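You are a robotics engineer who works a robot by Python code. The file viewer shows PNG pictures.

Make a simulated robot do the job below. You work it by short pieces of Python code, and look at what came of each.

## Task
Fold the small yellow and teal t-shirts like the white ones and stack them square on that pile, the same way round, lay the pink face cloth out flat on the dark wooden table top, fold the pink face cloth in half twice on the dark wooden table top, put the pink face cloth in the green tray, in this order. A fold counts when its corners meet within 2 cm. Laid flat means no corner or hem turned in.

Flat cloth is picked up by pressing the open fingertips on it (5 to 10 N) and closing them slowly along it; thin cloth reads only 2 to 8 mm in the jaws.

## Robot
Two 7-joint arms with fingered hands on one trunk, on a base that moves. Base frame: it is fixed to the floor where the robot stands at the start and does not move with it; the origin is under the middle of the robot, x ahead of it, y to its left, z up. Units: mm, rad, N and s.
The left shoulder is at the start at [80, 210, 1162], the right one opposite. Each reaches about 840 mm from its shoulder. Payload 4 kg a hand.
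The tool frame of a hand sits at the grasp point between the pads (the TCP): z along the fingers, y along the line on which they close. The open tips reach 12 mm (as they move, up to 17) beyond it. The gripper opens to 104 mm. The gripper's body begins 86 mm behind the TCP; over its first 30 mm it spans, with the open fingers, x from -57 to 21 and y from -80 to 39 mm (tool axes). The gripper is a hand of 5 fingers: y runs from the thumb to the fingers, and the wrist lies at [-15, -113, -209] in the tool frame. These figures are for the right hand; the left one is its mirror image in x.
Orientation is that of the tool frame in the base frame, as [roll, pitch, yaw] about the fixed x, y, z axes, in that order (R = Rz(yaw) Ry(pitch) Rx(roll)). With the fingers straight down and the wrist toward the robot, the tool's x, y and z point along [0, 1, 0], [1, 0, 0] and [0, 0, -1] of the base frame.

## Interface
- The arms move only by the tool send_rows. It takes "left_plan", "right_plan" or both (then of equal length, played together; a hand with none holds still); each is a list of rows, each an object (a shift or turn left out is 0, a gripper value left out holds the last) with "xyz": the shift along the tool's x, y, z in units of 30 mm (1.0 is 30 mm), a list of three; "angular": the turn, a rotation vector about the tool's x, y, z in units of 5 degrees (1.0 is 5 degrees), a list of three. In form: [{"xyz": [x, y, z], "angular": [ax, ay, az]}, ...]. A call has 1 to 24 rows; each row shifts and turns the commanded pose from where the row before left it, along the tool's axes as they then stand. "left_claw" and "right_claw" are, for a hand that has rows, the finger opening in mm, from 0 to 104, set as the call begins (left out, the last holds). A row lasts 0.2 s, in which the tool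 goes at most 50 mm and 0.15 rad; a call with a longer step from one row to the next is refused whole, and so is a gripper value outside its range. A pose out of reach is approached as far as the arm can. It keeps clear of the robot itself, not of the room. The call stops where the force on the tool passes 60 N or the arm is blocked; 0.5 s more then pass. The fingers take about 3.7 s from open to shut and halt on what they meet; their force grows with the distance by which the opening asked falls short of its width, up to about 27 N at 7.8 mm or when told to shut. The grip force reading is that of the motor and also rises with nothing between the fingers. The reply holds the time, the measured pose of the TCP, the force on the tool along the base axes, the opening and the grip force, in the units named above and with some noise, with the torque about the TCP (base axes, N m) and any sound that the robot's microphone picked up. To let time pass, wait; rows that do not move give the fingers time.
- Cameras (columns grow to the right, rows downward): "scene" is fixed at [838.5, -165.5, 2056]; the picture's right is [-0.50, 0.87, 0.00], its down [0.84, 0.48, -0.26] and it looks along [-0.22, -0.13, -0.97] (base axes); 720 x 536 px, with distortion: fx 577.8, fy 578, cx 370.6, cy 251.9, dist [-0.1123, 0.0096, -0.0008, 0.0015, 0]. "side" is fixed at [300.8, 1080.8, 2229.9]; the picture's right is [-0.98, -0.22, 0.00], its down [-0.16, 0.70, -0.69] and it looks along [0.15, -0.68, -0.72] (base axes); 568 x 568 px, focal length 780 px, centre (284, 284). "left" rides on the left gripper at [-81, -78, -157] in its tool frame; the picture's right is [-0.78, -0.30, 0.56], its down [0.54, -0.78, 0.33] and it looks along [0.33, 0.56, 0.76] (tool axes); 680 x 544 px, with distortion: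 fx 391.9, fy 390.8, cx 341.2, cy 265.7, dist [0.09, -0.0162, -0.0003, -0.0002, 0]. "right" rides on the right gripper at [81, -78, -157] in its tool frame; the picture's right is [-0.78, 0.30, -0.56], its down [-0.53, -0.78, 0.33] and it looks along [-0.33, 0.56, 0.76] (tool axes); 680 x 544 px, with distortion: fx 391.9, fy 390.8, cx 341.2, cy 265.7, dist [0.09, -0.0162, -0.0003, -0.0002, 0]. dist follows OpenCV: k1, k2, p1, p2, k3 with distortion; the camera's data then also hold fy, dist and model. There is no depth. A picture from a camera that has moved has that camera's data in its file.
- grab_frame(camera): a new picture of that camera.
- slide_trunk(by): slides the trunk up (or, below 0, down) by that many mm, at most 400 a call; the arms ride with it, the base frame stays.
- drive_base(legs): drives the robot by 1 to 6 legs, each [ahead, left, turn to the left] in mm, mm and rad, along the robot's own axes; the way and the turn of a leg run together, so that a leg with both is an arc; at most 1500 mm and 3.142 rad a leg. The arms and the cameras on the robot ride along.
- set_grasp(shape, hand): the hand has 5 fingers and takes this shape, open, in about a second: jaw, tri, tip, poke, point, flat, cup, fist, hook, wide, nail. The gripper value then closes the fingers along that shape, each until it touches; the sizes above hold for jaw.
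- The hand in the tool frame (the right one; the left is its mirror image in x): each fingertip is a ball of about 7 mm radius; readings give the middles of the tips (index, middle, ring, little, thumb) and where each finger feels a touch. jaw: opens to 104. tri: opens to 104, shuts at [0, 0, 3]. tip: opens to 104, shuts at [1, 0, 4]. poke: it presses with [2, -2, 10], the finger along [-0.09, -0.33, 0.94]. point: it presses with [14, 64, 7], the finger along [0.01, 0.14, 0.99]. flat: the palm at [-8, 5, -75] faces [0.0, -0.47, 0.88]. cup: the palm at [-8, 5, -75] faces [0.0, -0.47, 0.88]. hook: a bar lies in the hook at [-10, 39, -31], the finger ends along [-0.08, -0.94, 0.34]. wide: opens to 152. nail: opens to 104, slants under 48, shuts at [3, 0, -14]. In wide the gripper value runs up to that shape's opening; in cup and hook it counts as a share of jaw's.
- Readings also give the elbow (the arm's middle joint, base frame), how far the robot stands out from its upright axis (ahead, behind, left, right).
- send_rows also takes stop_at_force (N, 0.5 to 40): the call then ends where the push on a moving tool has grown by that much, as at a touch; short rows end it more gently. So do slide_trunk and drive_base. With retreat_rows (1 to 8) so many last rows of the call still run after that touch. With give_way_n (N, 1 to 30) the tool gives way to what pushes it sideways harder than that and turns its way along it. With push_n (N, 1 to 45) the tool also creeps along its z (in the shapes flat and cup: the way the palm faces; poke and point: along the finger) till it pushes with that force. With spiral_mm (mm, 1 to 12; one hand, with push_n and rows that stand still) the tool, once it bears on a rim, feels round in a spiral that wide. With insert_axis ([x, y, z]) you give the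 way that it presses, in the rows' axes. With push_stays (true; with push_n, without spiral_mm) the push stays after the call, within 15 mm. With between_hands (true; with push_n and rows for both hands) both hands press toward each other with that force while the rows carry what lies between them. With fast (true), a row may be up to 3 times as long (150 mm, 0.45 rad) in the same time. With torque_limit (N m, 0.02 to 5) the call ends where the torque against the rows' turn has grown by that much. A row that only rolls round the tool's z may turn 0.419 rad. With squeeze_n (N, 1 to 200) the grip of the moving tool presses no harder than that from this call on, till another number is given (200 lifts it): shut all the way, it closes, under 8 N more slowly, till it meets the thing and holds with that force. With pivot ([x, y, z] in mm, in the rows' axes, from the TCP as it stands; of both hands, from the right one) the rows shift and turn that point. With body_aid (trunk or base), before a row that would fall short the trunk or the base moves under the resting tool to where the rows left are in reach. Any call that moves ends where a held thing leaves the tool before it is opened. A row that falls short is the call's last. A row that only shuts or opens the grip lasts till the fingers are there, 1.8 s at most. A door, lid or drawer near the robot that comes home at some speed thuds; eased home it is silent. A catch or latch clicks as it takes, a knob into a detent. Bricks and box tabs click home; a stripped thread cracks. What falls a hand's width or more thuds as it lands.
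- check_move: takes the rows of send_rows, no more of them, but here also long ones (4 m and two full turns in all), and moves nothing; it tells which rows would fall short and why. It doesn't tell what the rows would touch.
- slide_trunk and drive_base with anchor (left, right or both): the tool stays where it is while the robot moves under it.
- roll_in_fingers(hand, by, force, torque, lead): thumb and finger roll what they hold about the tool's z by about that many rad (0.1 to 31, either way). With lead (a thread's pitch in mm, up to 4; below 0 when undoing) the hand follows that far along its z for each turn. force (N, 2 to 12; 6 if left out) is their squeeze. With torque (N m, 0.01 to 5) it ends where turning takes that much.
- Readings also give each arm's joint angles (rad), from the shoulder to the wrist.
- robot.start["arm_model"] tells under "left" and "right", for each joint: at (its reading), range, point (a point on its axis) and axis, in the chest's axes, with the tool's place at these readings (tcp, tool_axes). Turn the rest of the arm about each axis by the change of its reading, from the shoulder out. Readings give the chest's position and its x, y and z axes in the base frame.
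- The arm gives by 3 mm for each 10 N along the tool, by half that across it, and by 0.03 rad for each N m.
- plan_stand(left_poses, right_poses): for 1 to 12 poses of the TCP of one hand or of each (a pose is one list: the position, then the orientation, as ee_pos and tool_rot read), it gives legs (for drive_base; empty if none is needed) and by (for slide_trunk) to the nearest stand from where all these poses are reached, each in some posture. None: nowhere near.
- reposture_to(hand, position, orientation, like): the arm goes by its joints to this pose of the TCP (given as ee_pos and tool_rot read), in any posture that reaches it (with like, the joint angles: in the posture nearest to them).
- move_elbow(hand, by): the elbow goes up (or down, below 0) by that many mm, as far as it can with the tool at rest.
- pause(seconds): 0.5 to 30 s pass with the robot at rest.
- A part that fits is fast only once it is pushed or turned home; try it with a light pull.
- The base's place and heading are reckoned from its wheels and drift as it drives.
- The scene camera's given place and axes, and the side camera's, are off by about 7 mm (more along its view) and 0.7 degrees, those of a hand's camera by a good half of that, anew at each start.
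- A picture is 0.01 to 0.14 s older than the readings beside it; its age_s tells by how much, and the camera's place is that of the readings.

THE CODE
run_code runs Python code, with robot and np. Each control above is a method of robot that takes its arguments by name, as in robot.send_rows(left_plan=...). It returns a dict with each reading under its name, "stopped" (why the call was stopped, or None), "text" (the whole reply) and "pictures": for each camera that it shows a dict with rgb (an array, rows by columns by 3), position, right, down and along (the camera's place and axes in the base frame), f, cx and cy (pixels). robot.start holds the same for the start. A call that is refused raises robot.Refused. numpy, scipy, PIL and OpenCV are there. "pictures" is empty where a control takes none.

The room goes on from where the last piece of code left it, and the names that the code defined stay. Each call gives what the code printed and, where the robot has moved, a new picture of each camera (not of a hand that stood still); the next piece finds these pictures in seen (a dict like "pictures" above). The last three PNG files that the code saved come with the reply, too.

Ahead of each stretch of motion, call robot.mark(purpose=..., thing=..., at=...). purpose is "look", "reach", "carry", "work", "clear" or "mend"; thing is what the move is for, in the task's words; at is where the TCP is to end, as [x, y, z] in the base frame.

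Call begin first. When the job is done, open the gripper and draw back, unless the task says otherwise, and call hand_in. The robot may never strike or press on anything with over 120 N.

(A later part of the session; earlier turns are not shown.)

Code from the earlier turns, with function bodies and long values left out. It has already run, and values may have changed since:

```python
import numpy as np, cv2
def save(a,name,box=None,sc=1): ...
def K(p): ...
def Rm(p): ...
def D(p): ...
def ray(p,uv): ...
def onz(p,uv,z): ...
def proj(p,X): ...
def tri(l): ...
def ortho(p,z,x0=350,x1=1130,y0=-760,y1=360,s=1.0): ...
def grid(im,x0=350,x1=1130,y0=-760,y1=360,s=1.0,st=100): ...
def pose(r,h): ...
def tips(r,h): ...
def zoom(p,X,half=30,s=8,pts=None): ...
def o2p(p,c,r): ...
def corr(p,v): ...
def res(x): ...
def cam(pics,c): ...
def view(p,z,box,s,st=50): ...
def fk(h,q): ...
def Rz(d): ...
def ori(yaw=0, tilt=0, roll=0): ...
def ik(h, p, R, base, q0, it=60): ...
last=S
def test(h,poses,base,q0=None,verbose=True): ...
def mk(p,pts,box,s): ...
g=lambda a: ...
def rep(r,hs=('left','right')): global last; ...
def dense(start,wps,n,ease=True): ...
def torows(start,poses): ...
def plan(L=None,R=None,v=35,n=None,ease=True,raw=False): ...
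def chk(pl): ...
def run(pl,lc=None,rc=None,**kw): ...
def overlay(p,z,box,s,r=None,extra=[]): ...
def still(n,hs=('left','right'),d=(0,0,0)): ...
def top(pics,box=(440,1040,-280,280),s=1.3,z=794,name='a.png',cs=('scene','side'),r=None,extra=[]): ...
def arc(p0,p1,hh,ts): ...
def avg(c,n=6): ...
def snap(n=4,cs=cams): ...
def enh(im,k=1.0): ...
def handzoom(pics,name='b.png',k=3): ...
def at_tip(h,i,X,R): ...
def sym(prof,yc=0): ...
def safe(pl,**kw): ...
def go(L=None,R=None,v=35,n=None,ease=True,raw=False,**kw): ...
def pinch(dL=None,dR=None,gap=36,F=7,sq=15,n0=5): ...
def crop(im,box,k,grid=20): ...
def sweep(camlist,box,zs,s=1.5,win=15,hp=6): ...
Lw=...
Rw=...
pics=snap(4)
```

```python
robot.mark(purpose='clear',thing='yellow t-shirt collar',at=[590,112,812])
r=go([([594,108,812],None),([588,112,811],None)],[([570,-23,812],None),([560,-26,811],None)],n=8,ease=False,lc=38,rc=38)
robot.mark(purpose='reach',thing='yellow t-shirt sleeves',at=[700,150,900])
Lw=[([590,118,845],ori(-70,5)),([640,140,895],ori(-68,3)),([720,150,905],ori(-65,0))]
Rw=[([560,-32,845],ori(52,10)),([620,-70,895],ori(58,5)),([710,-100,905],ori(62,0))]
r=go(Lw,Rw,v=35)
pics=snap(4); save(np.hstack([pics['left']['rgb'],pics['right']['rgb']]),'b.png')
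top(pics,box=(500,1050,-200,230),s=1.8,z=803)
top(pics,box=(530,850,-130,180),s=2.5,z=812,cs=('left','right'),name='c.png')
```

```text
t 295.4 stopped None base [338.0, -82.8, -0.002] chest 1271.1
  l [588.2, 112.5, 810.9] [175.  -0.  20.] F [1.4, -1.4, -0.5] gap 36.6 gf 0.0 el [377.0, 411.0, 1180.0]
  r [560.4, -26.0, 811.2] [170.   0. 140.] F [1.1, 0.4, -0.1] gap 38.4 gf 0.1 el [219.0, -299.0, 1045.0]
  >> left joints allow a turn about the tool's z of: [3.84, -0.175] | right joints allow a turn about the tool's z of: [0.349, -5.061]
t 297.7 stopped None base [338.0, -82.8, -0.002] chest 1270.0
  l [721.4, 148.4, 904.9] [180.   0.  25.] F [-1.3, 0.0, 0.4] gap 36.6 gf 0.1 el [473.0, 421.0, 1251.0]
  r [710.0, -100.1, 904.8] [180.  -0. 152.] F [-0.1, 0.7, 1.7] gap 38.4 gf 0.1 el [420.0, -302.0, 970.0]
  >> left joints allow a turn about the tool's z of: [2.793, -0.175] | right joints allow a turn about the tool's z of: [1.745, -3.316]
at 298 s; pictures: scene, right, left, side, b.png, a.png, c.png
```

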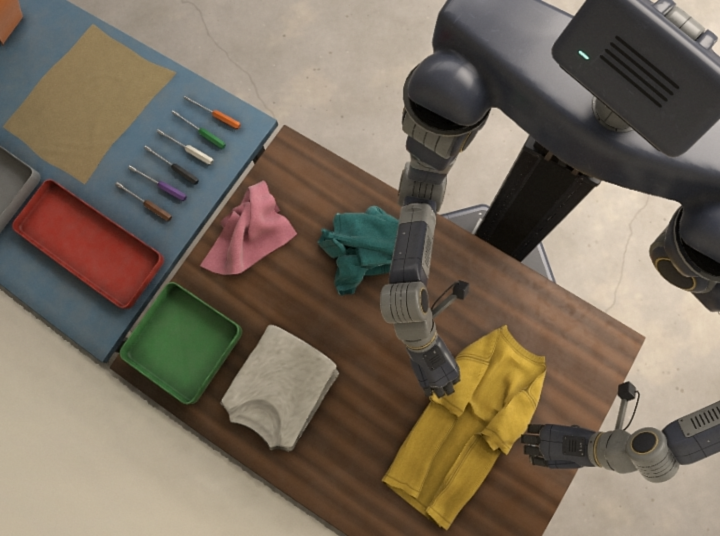

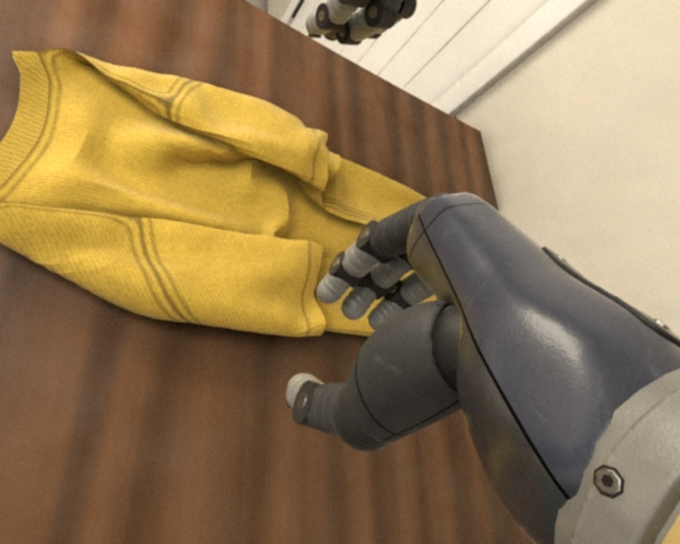

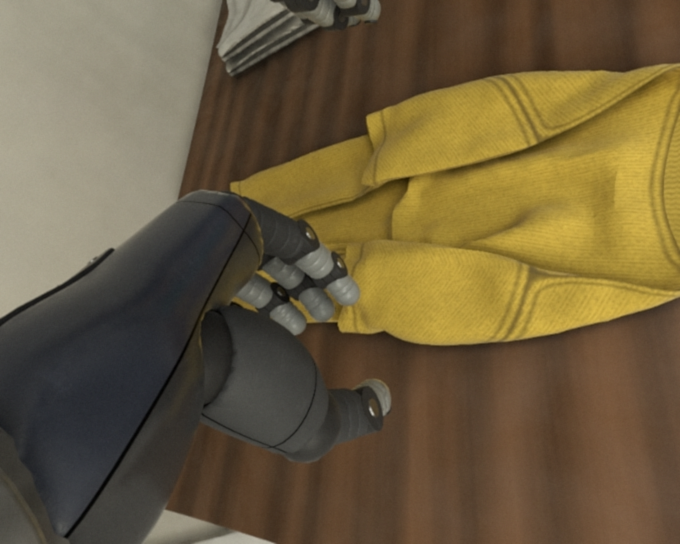

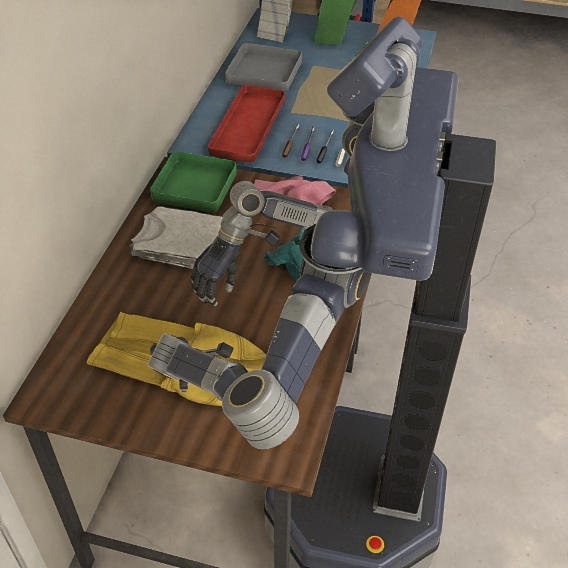

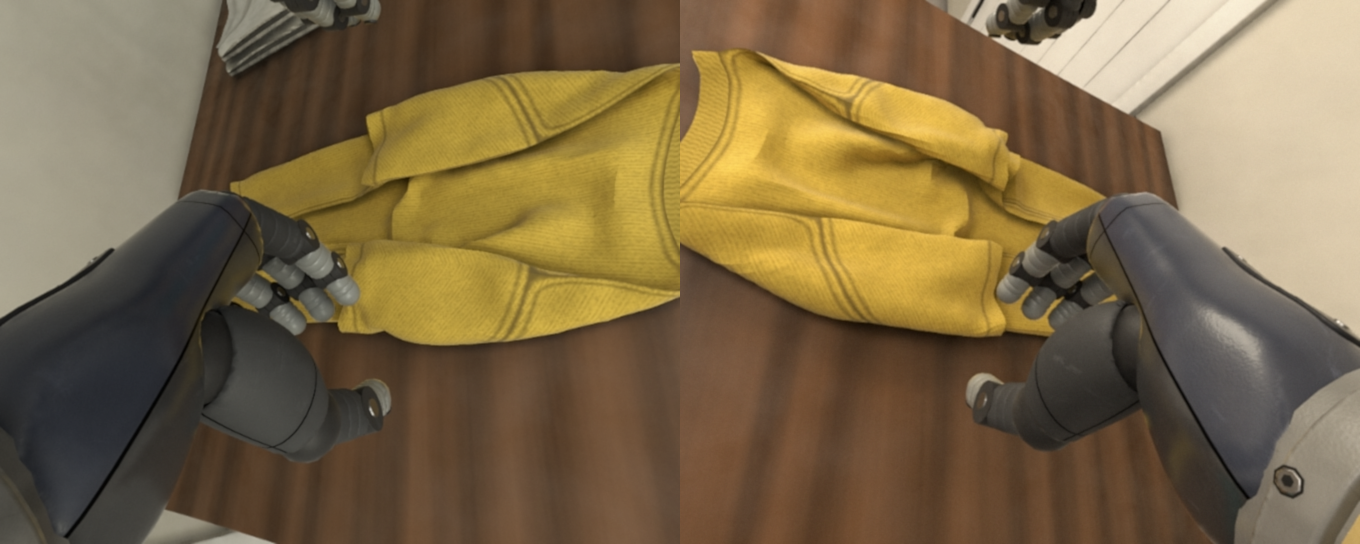

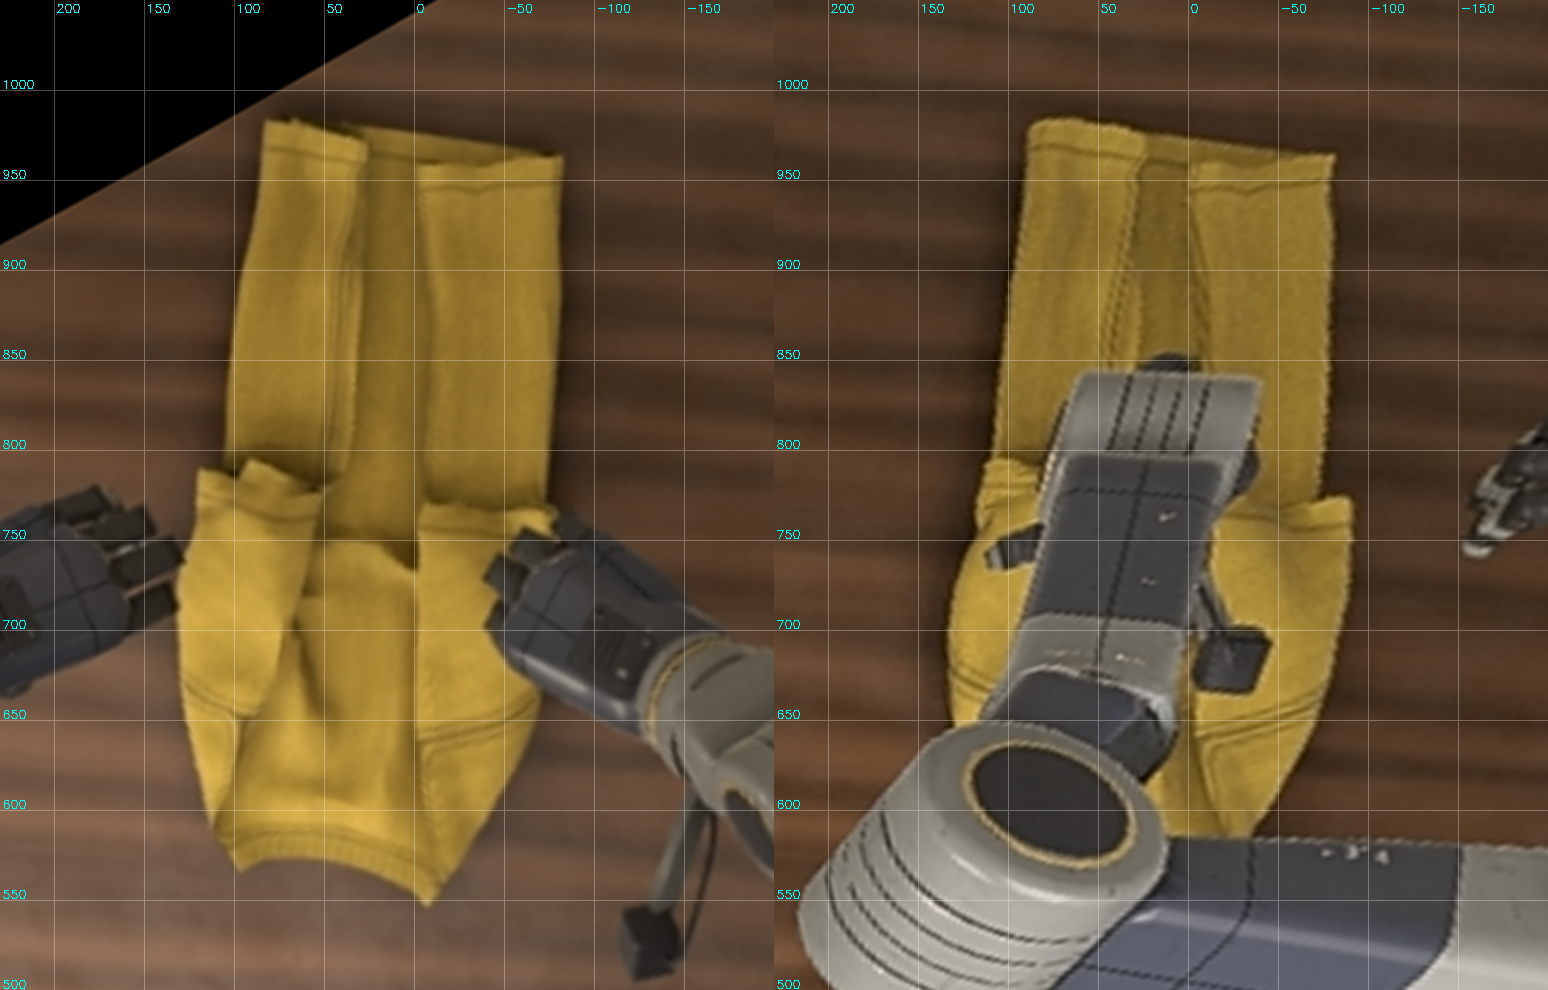

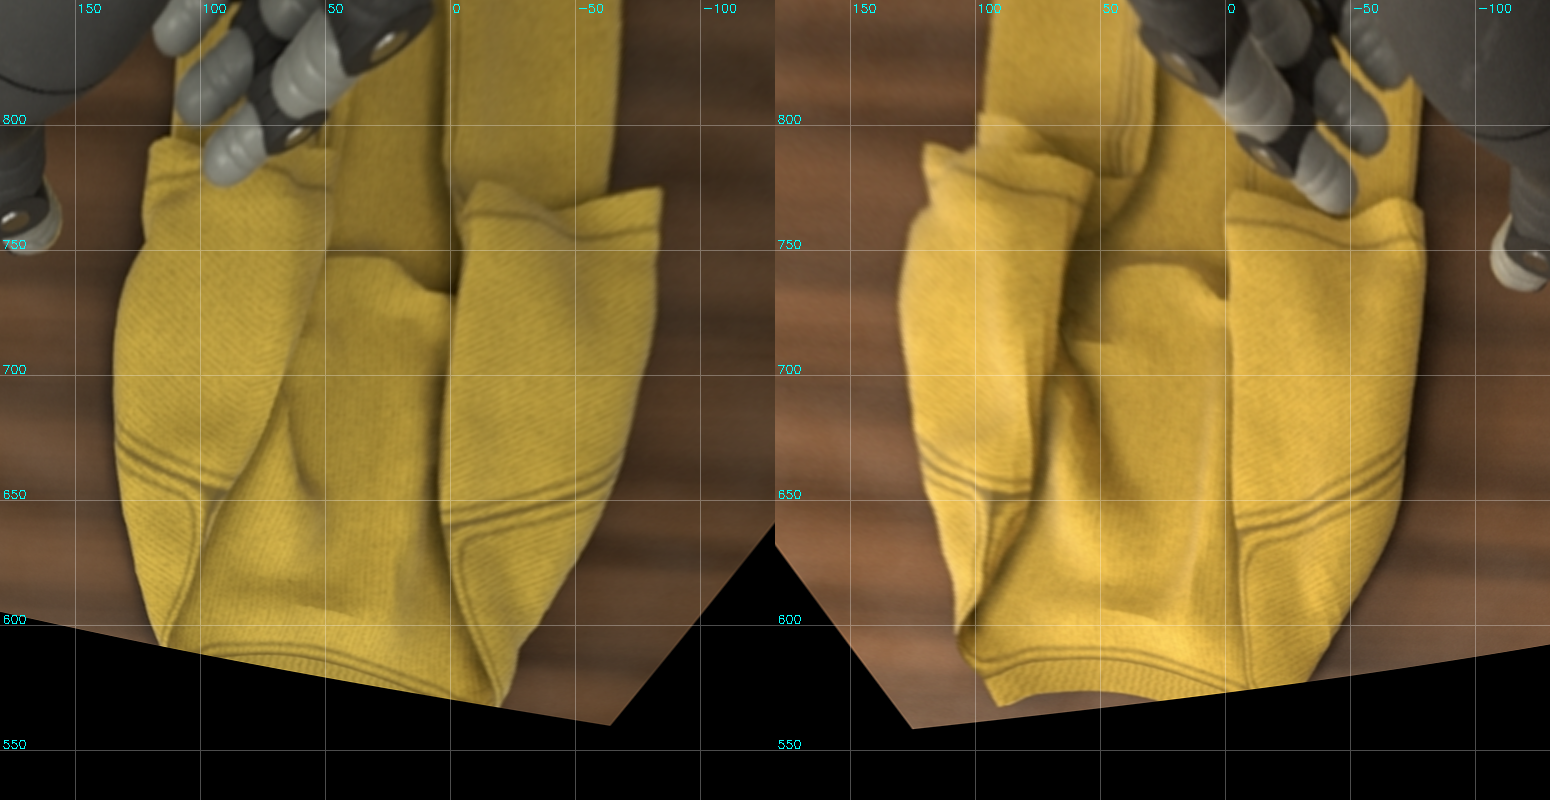

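```python
cl,cr,cs_,cd=[cam(pics,c) for c in('left','right','scene','side')]
box=(600,850,-110,160);s=1.5
Z,C=sweep([cl,cr,cs_],box,np.arange(792,850,1.),s,win=14,hp=3)
for x in range(830,639,-10):
    print(x,' '.join(('%4d'%Z[int((box[1]-x)*s),int((box[3]-y)*s)] if C[int((box[1]-x)*s),int((box[3]-y)*s)]>.4 else '   .') for y in range(140,-91,-10)))
print('    '+' '.join('%4d'%y for y in range(140,-91,-10)))
save(np.hstack([crop(pics['left']['rgb'],(290,95,450,355),4.2),crop(pics['right']['rgb'],(240,100,400,360),4.2)]),'a.png')
```

```text
830    .  792  800  801  800    .  826    .    .    .    .    .    .    .  799    .    .    .    .    .    .    .    .    .
820    .    .  801  801  801    .    .    .    .    .    .    .    .    .    .    .    .    .    .    .    .  802  802  802
810    .    .    .    .    .    .    .    .    .    .  802  802  802    .    .    .    .    .    .    .    .  802  802  802
800    .    .    .    .    .    .    .    .    .    .  802  801    .    .  800    .    .    .    .    .    .  802  802  802
790    .    .    .    .    .    .    .  813    .    .    .  801    .    .    .    .    .    .    .    .  802  802  802    .
780    .  812    .    .    .    .    .  814    .    .    .  801    .    .    .    .    .    .    .    .    .  801  801    .
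770    .    .    .    .    .    .    .    .    .    .    .    .  820    .    .    .    .    .    .    .    .    .    .    .
760    .    .    .    .    .    .  836  833    .  820    .  805  804    .    .    .    .    .    .    .    .    .    .    .
750    .    .  816  816    .  829  834    .  822  821    .    .  806    .  815  815    .    .    .    .    .    .    .  815
740  813  813  814    .    .    .    .    .  821  821    .  806  807  807  814  814    .    .    .    .    .    .    .    .
730    .  811  811    .    .    .    .    .  820    .    .  796  808  808    .  813    .    .    .    .    .    .  814    .
720  809  809  809    .    .    .    .    .  818    .    .    .    .    .  812  812    .    .    .    .    .    .    .    .
710    .    .    .    .    .    .    .  815    .    .    .    .    .  809  809  810    .    .    .    .    .    .    .    .
700    .    .  806    .    .    .  822    .    .    .    .    .    .  808  808  808    .    .    .    .    .    .    .    .
690  805    .  805    .    .    .  819  815    .  803    .    .    .  807  807  807    .    .    .    .    .    .    .    .
680  804    .    .  810  813  815  815  813    .  802    .    .    .  806  807  807    .    .    .    .    .    .    .    .
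670  803    .    .  799  813  815  809  810  807  801    .    .    .  806  806  807    .    .    .    .    .  810    .    .
660  802  802  797  798  812  812  806  807  808  802  799    .  805  806  806  806    .  809  813  801    .  808  809    .
650  801  801  800    .  810  810  803  805  809  804  798    .  806  806  806  805  804  821    .  800  806  807  807    .
640  800  800  800    .    .    .  801  802  810    .    .    .  804  806  806  805    .    .    .    .  805  805  806  798
     140  130  120  110  100   90   80   70   60   50   40   30   20   10    0  -10  -20  -30  -40  -50  -60  -70  -80  -90
at 298 s; pictures: a.png
```

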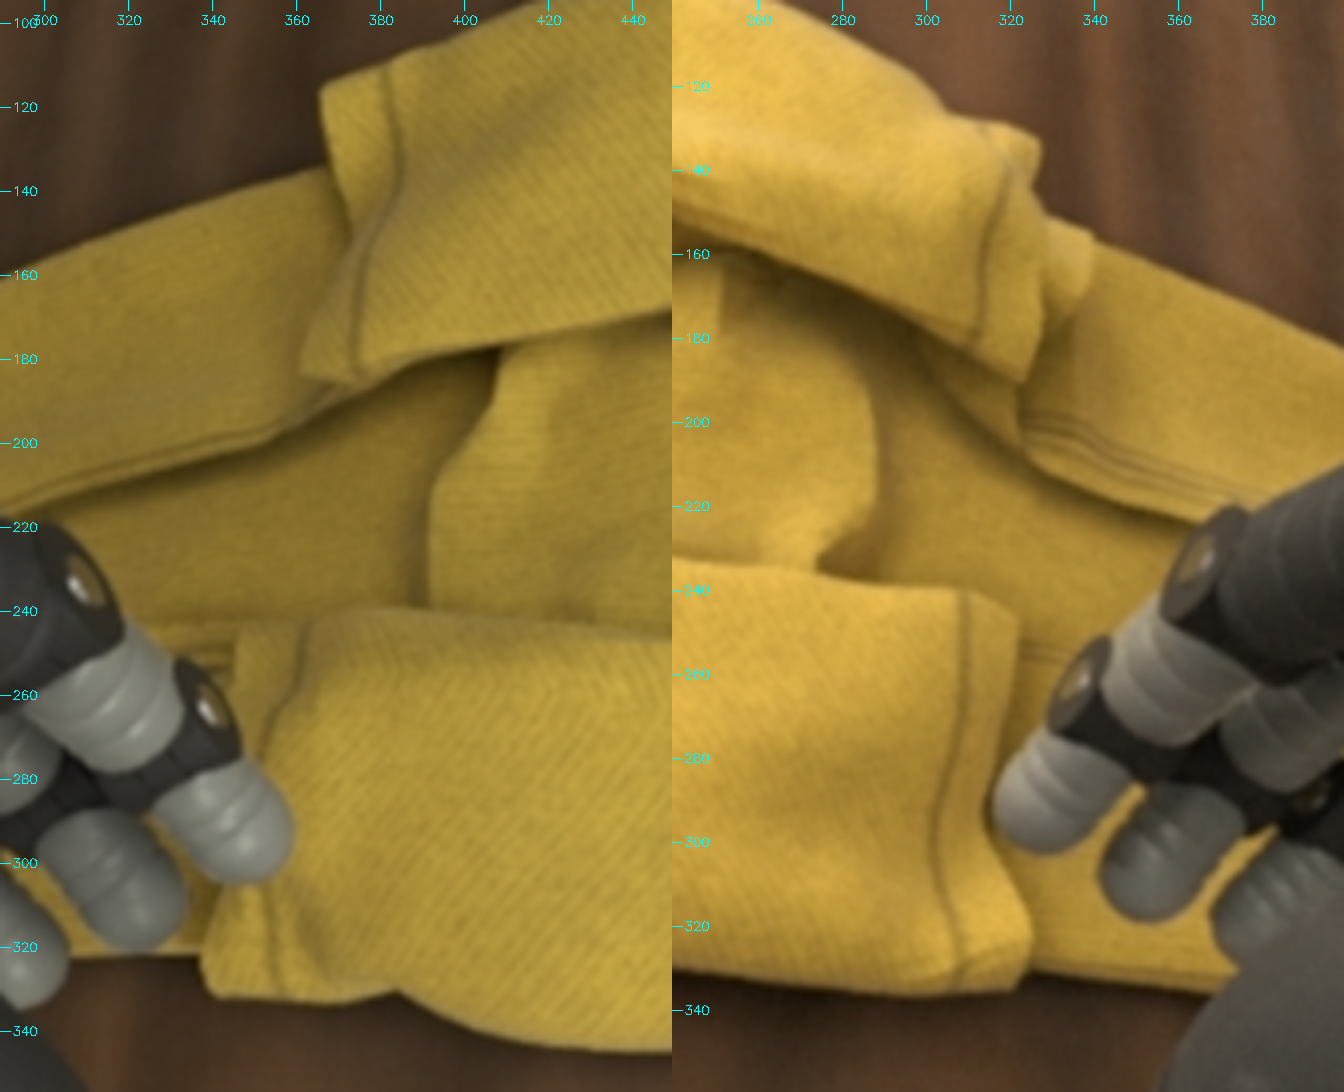

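```python
P={'R inner':((361,184),(322,247)),'R inner stitch':((374,182),(309,241)),'R outer':((366,116),(324,322)),'R outer stitch':((381,111),(308,323)),'R mid stitch':((384,138),(302,298)),
'L inner':((346,245),(323,190)),'L inner stitch':((363,243),(311,181)),'L outer':((341,331),(327,133)),'L outer stitch':((356,332),(313,129))}
for k,(a,b) in P.items(): print(k,tri([(cl,a),(cr,b)]))
print(last['left_joint angles'],last['right_joint angles'])
print(robot.start['arm_model']['left'])
```

```text
R inner (array([772.7,  -6. , 817.1]), [1.4, 1.4])
R inner stitch (array([759.6,  -3.2, 818.1]), [1.2, 1.2])
R outer (array([765.6, -71. , 822.5]), [2.3, 2.3])
R outer stitch (array([752.2, -71.8, 820.5]), [1.7, 1.7])
R mid stitch (array([753.7, -50. , 811.6]), [1.7, 1.7])
L inner (array([781.5,  50.4, 818.3]), [3.9, 3.9])
L inner stitch (array([765.5,  53.2, 821.4]), [2.0, 2.0])
L outer (array([792. , 119.5, 812. ]), [0.5, 0.5])
L outer stitch (array([778.7, 120.9, 809.6]), [0.3, 0.3])
[1.312, 1.471, -2.101, 1.815, 1.913, -0.6, -0.965] [0.099, 0.073, -0.435, 1.937, 0.457, -1.494, -0.656]
{'at': [-1.03899, 0.88645, 0.3447, 1.86052, -0.77423, -2.01114, 0.15149], 'range': [[-1.8675, 1.8675], [-1.15192, 2.16421], [-2.56563, 2.56563], [0.03491, 2.56563], [-2.86234, 2.86234], [-2.00713, 2.00713], [-3.00197, 3.00197]], 'point': [[77.8, 212.3, 69.8], [77.9, 212.2, -0.2], [113.4, 152.0, -56.9], [184.3, 18.3, -203.8], [217.0, 20.1, -111.4], [309.7, -7.4, 68.2], [352.0, -7.6, 12.5]], 'axis': [[-0.0018, 0.0019, 1.0], [-0.8619, -0.507, -0.0006], [-0.394, 0.6691, 0.6302], [-0.7034, -0.6608, 0.2618], [-0.4544, 0.1348, -0.8806], [-0.1208, -0.9887, -0.0891], [-0.6047, 0.0021, 0.7965]], 'slides': [False, False, False, False, False, False, False], 'tcp': [423.9, -22.9, -140.5], 'tool_axes': [[0.0006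, 1.0, -0.0022], [1.0, -0.0006, 0.0036], [0.0036, -0.0022, -1.0]]}
at 298 s; pictures: none, as the robot has not moved
```

```python
robot.mark(purpose='reach',thing='yellow t-shirt right sleeve',at=[763,-10,817])
r=robot.move_elbow(hand='left',by=-270); rep(r); print(r['left_joint angles'])
r=go(None,[([748,-35,868],ori(50,0)),([762,-10,835],ori(45,0)),([763,-9,817],ori(45,0))],v=28)
pics=snap(3); handzoom(pics); save(np.hstack([pics['left']['rgb'],pics['right']['rgb']]),'a.png')
```

```text
t 300.0 stopped None base [338.0, -82.8, -0.002] chest 1271.5
  l [720.3, 148.2, 904.6] [-180.    0.   25.] F [-0.8, 0.2, -0.2] gap 36.6 gf 0.1 el [418.0, 216.0, 985.0]
  r [710.5, -100.4, 904.9] [180.   0. 152.] F [-0.1, 0.5, -1.5] gap 38.4 gf 0.0 el [420.0, -302.0, 971.0]
[1.333, 0.328, -1.07, 1.812, 0.937, -1.731, -1.138]
t 302.0 stopped None base [338.0, -82.8, -0.002] chest 1271.5
  r [762.5, -9.2, 816.9] [-180.    0.  135.] F [0.2, 0.5, 1.2] gap 38.4 gf 0.1 el [469.0, -295.0, 975.0]
  >> right joints allow a turn about the tool's z of: [1.92, -2.269]
at 302 s; pictures: scene, right, side, b.png, a.png
```

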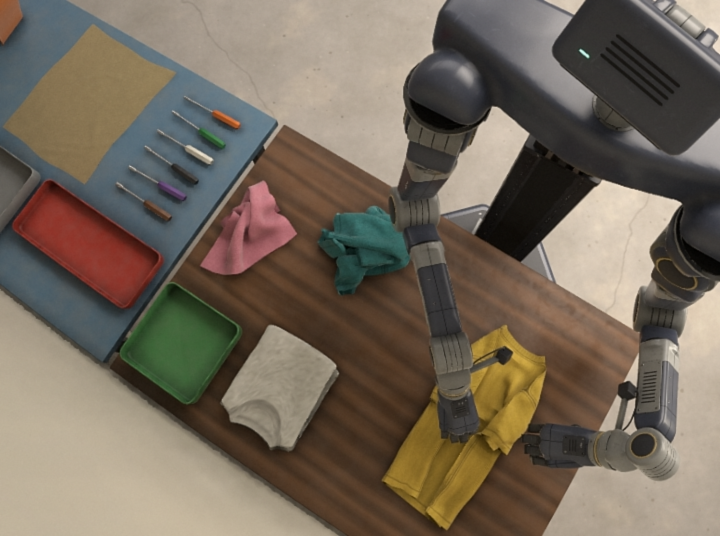

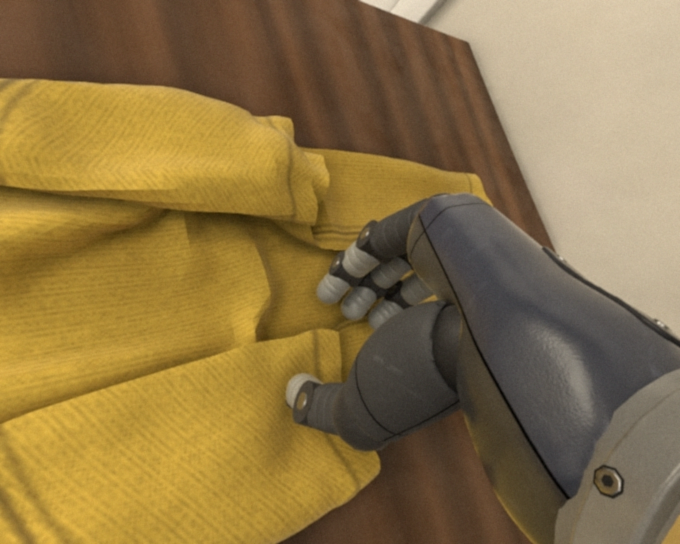

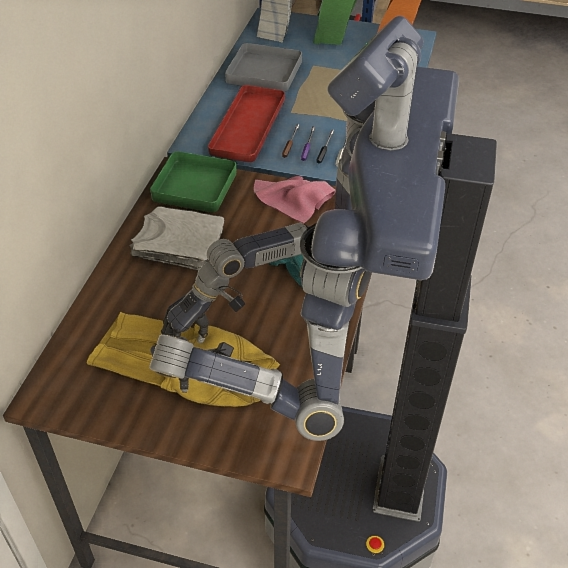

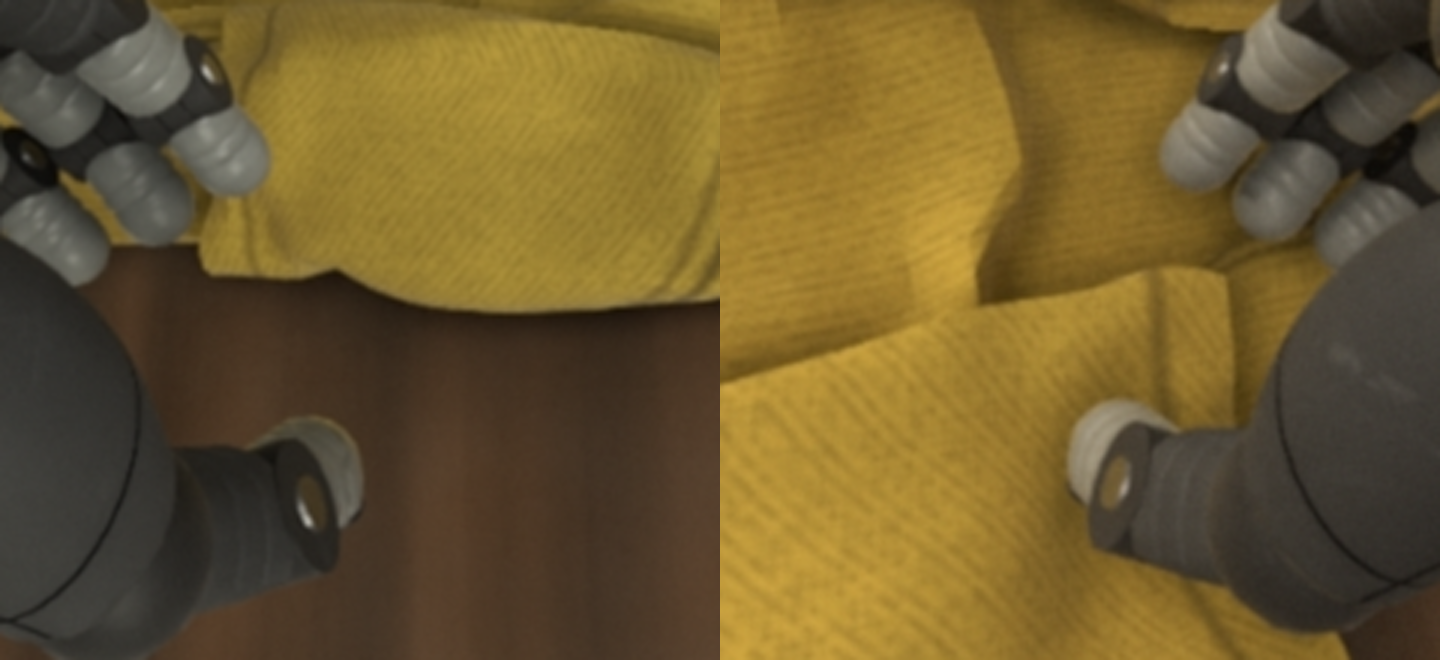

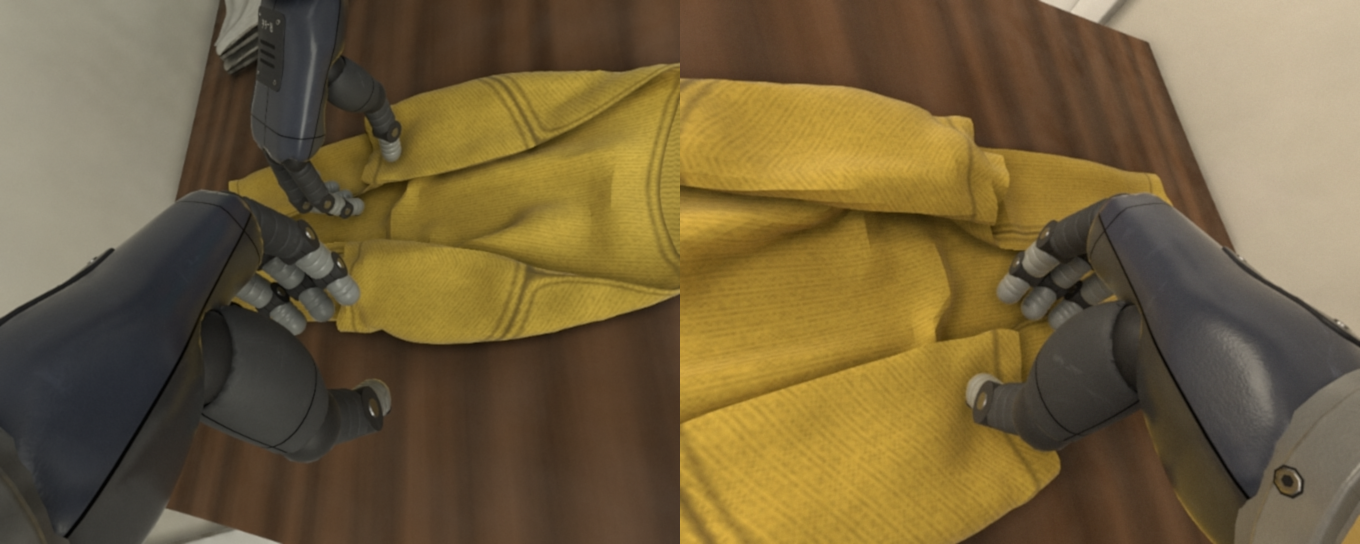

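```python
def closeon(L=None,R=None,n=3,wait=5,sq=16):
    W={h:[(pose(last,h)[0]+np.array(d,float),None)] for h,d in(('left',L),('right',R)) if d is not None}
    pl=plan(W.get('left'),W.get('right'),n=n)
    for k in pl: pl[k]+=[{'xyz':[0,0,0]}]*wait
    r=run(pl,lc=0 if L is not None else None,rc=0 if R is not None else None,squeeze_n=sq)
    for h in W: print(h,'tips y',[t[1] for t in r[h+'_fingertips']])
    return r
r=closeon(R=(-1,-1,-3))
robot.mark(purpose='mend',thing='yellow t-shirt right sleeve',at=[665,-195,845])
r=go(None,[([756,-16,845],ori(47,0)),([735,-45,880],ori(52,0))],v=25)
pics=snap(3); save(np.hstack([pics['left']['rgb'],pics['right']['rgb']]),'a.png')
```

```text
t 305.5 stopped None base [338.0, -82.8, -0.002] chest 1271.5
  r [761.6, -10.7, 813.7] [-180.    0.  135.] F [0.2, -1.2, 1.4] gap 0.0 gf 16.4 el [467.0, -296.0, 975.0]
  >> left_mean force: [-0.27, 0.0, -0.49] | right_mean force: [0.1, -0.92, 1.28] | right joints allow a turn about the tool's z of: [1.92, -2.269]
right tips y [3.2, 0.1, 0.1, 1.6, -9.2]
t 306.9 stopped None base [338.0, -82.8, -0.002] chest 1271.5
  r [734.8, -44.8, 879.8] [180.   0. 142.] F [0.8, 0.1, 0.8] gap 0.0 gf 16.0 el [446.0, -301.0, 972.0]
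  >> right joints allow a turn about the tool's z of: [1.745, -3.316]
at 307 s; pictures: scene, right, side, a.png
```

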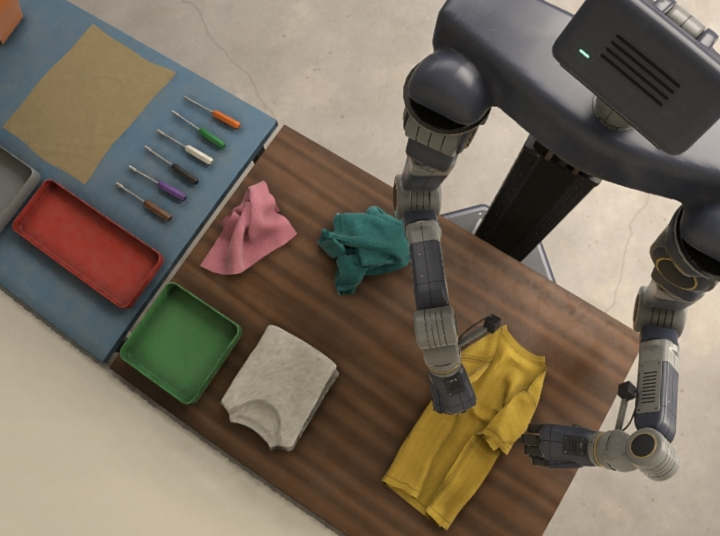

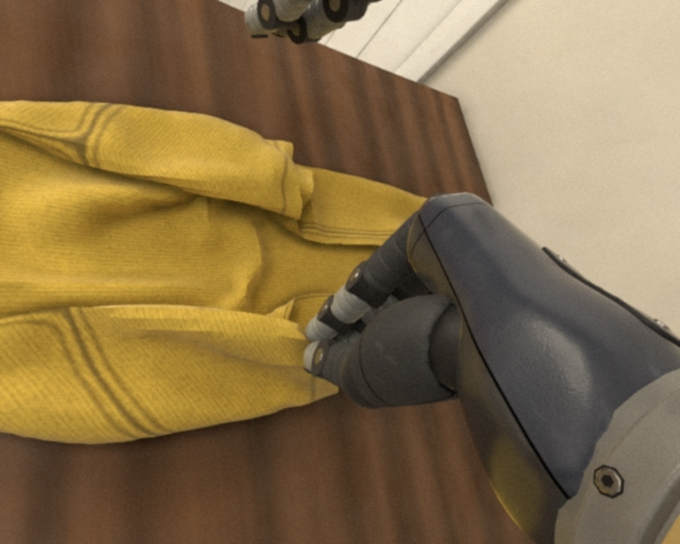

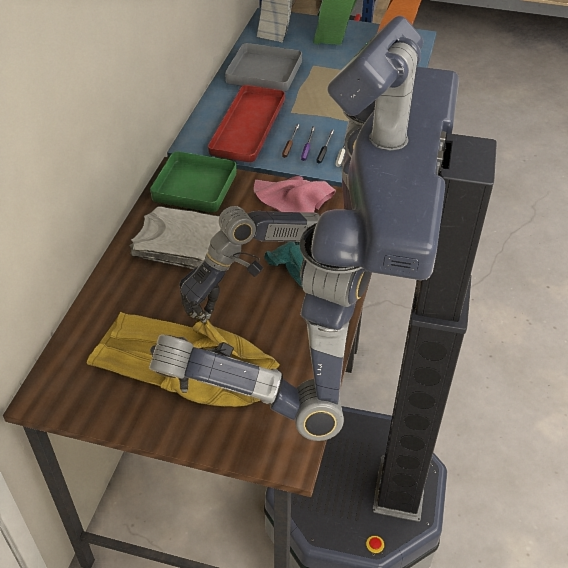

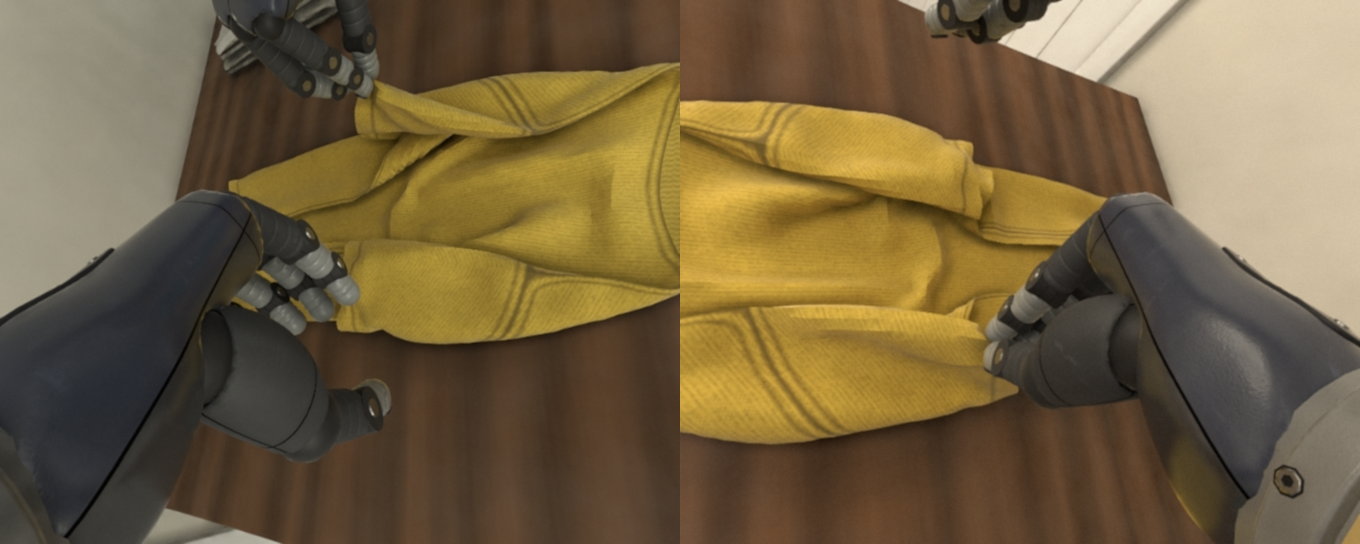

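```python
Lw=[([745,110,895],ori(-58,0)),([768,66,865],ori(-47,0)),([770,59,838],ori(-45,0)),([770,58,819],ori(-45,0))]
Rw=[([695,-88,920],ori(56,0)),([660,-140,900],ori(60,0)),([642,-180,850],ori(62,0))]
r=go(Lw,Rw,v=26)
pics=snap(3); handzoom(pics); top(pics,box=(500,1050,-250,230),s=1.6,z=803)
```

```text
t 309.7 stopped None base [338.0, -82.8, -0.002] chest 1271.2
  l [769.9, 57.5, 819.1] [-180.    0.   45.] F [-0.5, -0.6, 1.5] gap 36.6 gf 0.0 el [405.0, 148.0, 972.0]
  r [642.1, -180.9, 849.9] [-180.   -0.  152.] F [0.7, 1.3, 0.2] gap 0.0 gf 16.0 el [310.0, -271.0, 991.0]
  >> left joints allow a turn about the tool's z of: [2.967, -2.269] | right joints allow a turn about the tool's z of: [0.698, -1.047]
at 310 s; pictures: scene, right, left, side, b.png, a.png
```

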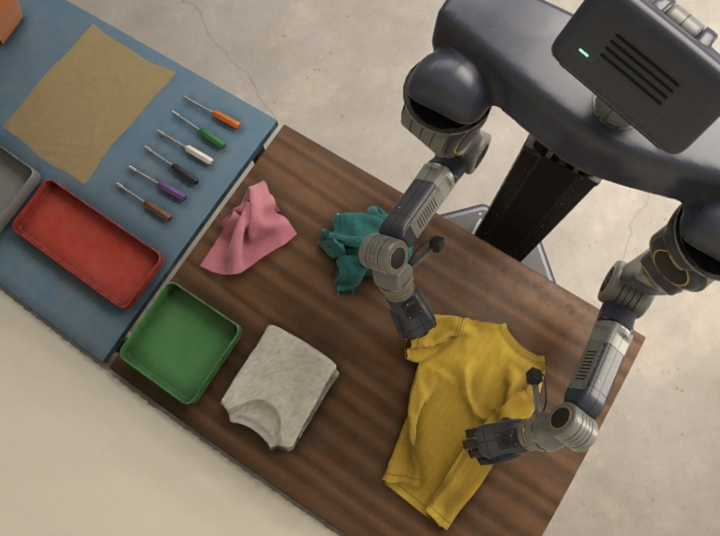

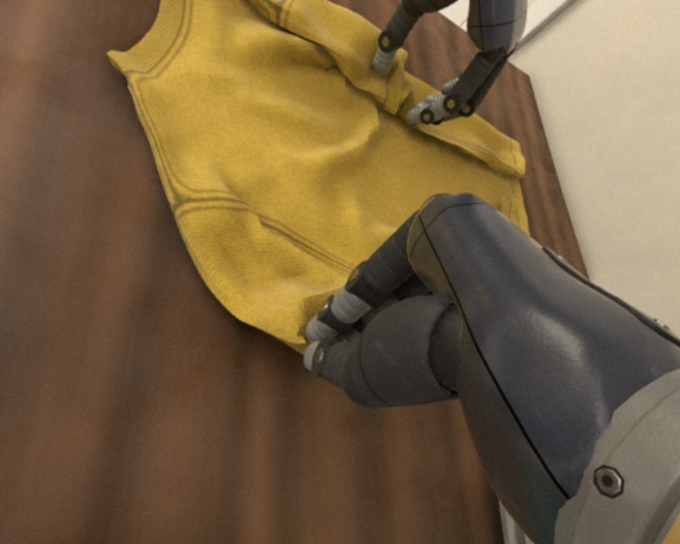

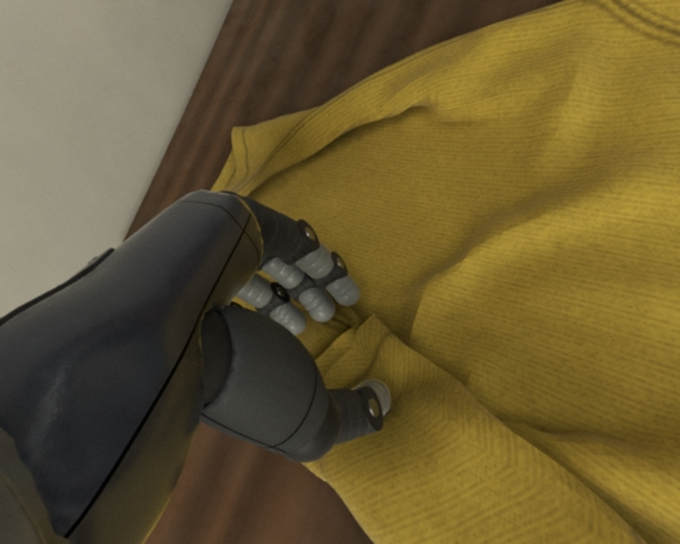

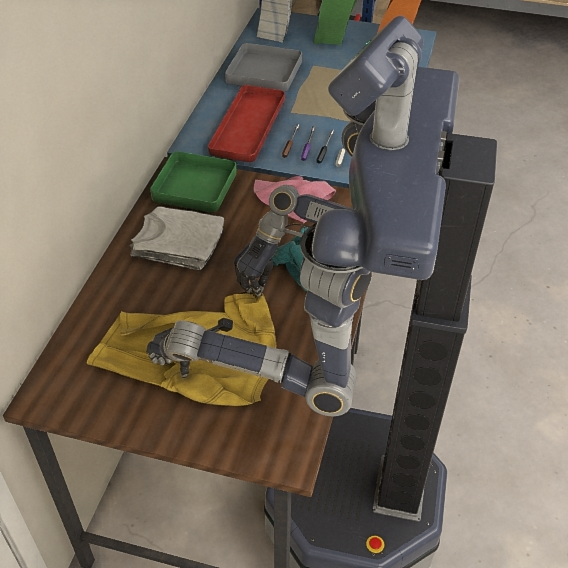

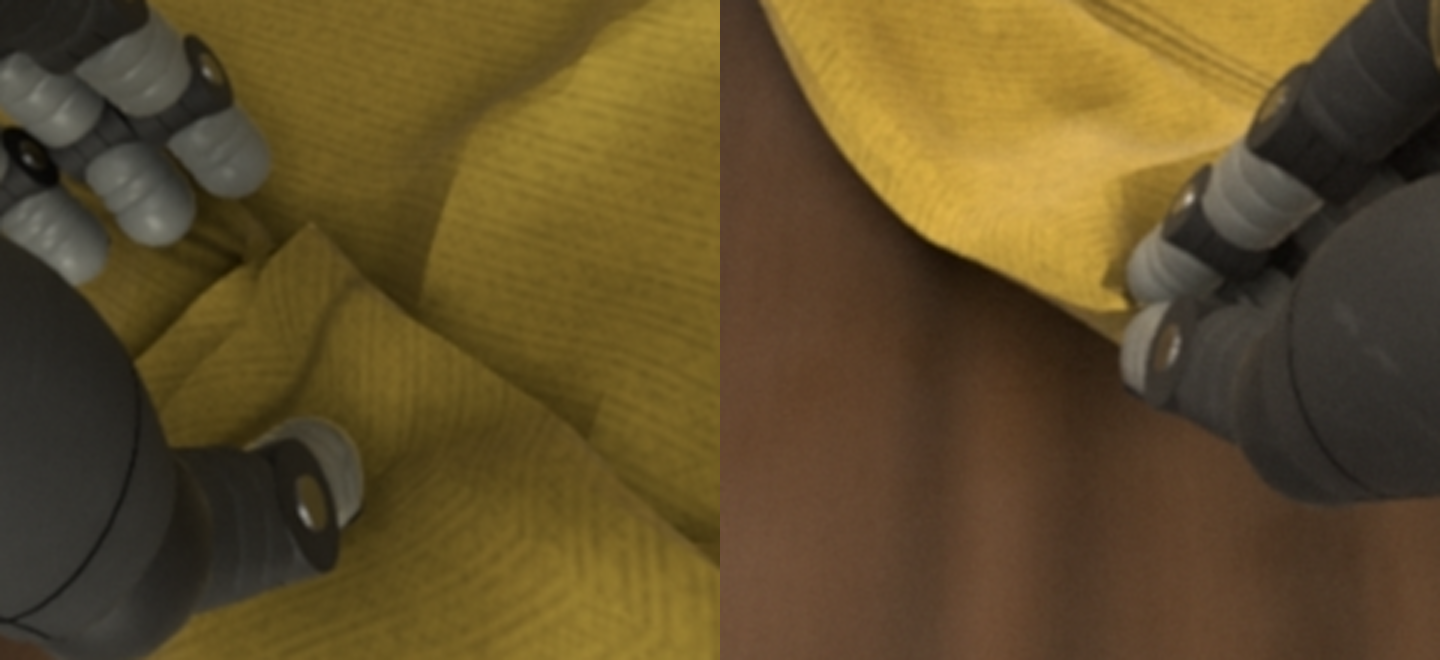

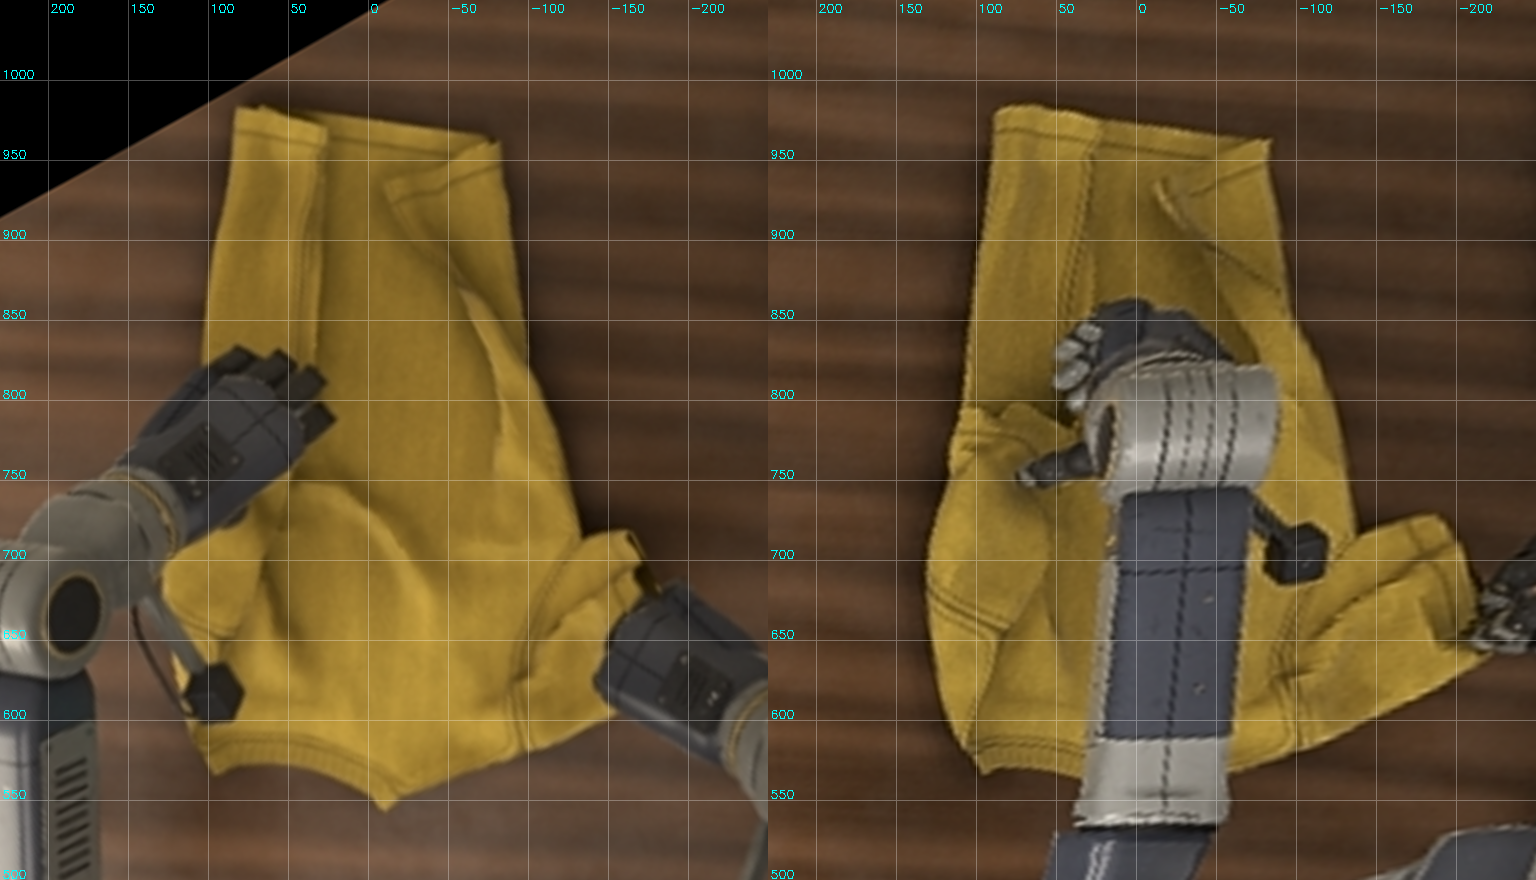

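```python
r=closeon(L=(0,-1,-3))
ty=[t[1] for t in r['left_fingertips']]
if r['left_finger_gap']<10 and max(ty[:2])-ty[4]>8:
    robot.mark(purpose='mend',thing='yellow t-shirt left sleeve',at=[683,240,850])
    r=go([([768,64,848],ori(-47,0)),([755,100,885],ori(-52,0)),([725,150,920],ori(-56,0)),([698,202,900],ori(-60,0)),([683,240,850],ori(-62,0))],None,v=26)
pics=snap(3); save(np.hstack([pics['left']['rgb'],pics['right']['rgb']]),'b.png'); top(pics,box=(500,1050,-250,280),s=1.5,z=800)
```

```text
t 313.7 stopped None base [338.0, -82.8, -0.002] chest 1271.2
  l [770.5, 56.5, 816.5] [-180.    0.   45.] F [-0.4, -0.7, 0.8] gap 0.0 gf 15.3 el [405.0, 148.0, 972.0]
  >> left_mean force: [-0.59, -0.29, 0.94] | right_mean force: [-0.26, 1.6, -0.37] | left joints allow a turn about the tool's z of: [2.967, -2.269]
left tips y [2.9, 5.1, 0.0, 2.8, -5.4]
t 317.1 stopped None base [338.0, -82.8, -0.002] chest 1271.3
  l [682.1, 240.8, 848.5] [180.  -0.  28.] F [0.4, -1.3, 0.2] gap 0.0 gf 15.9 el [396.0, 190.0, 978.0]
  >> left joints allow a turn about the tool's z of: [2.618, -2.793]
at 317 s; pictures: scene, left, side, b.png, a.png
```

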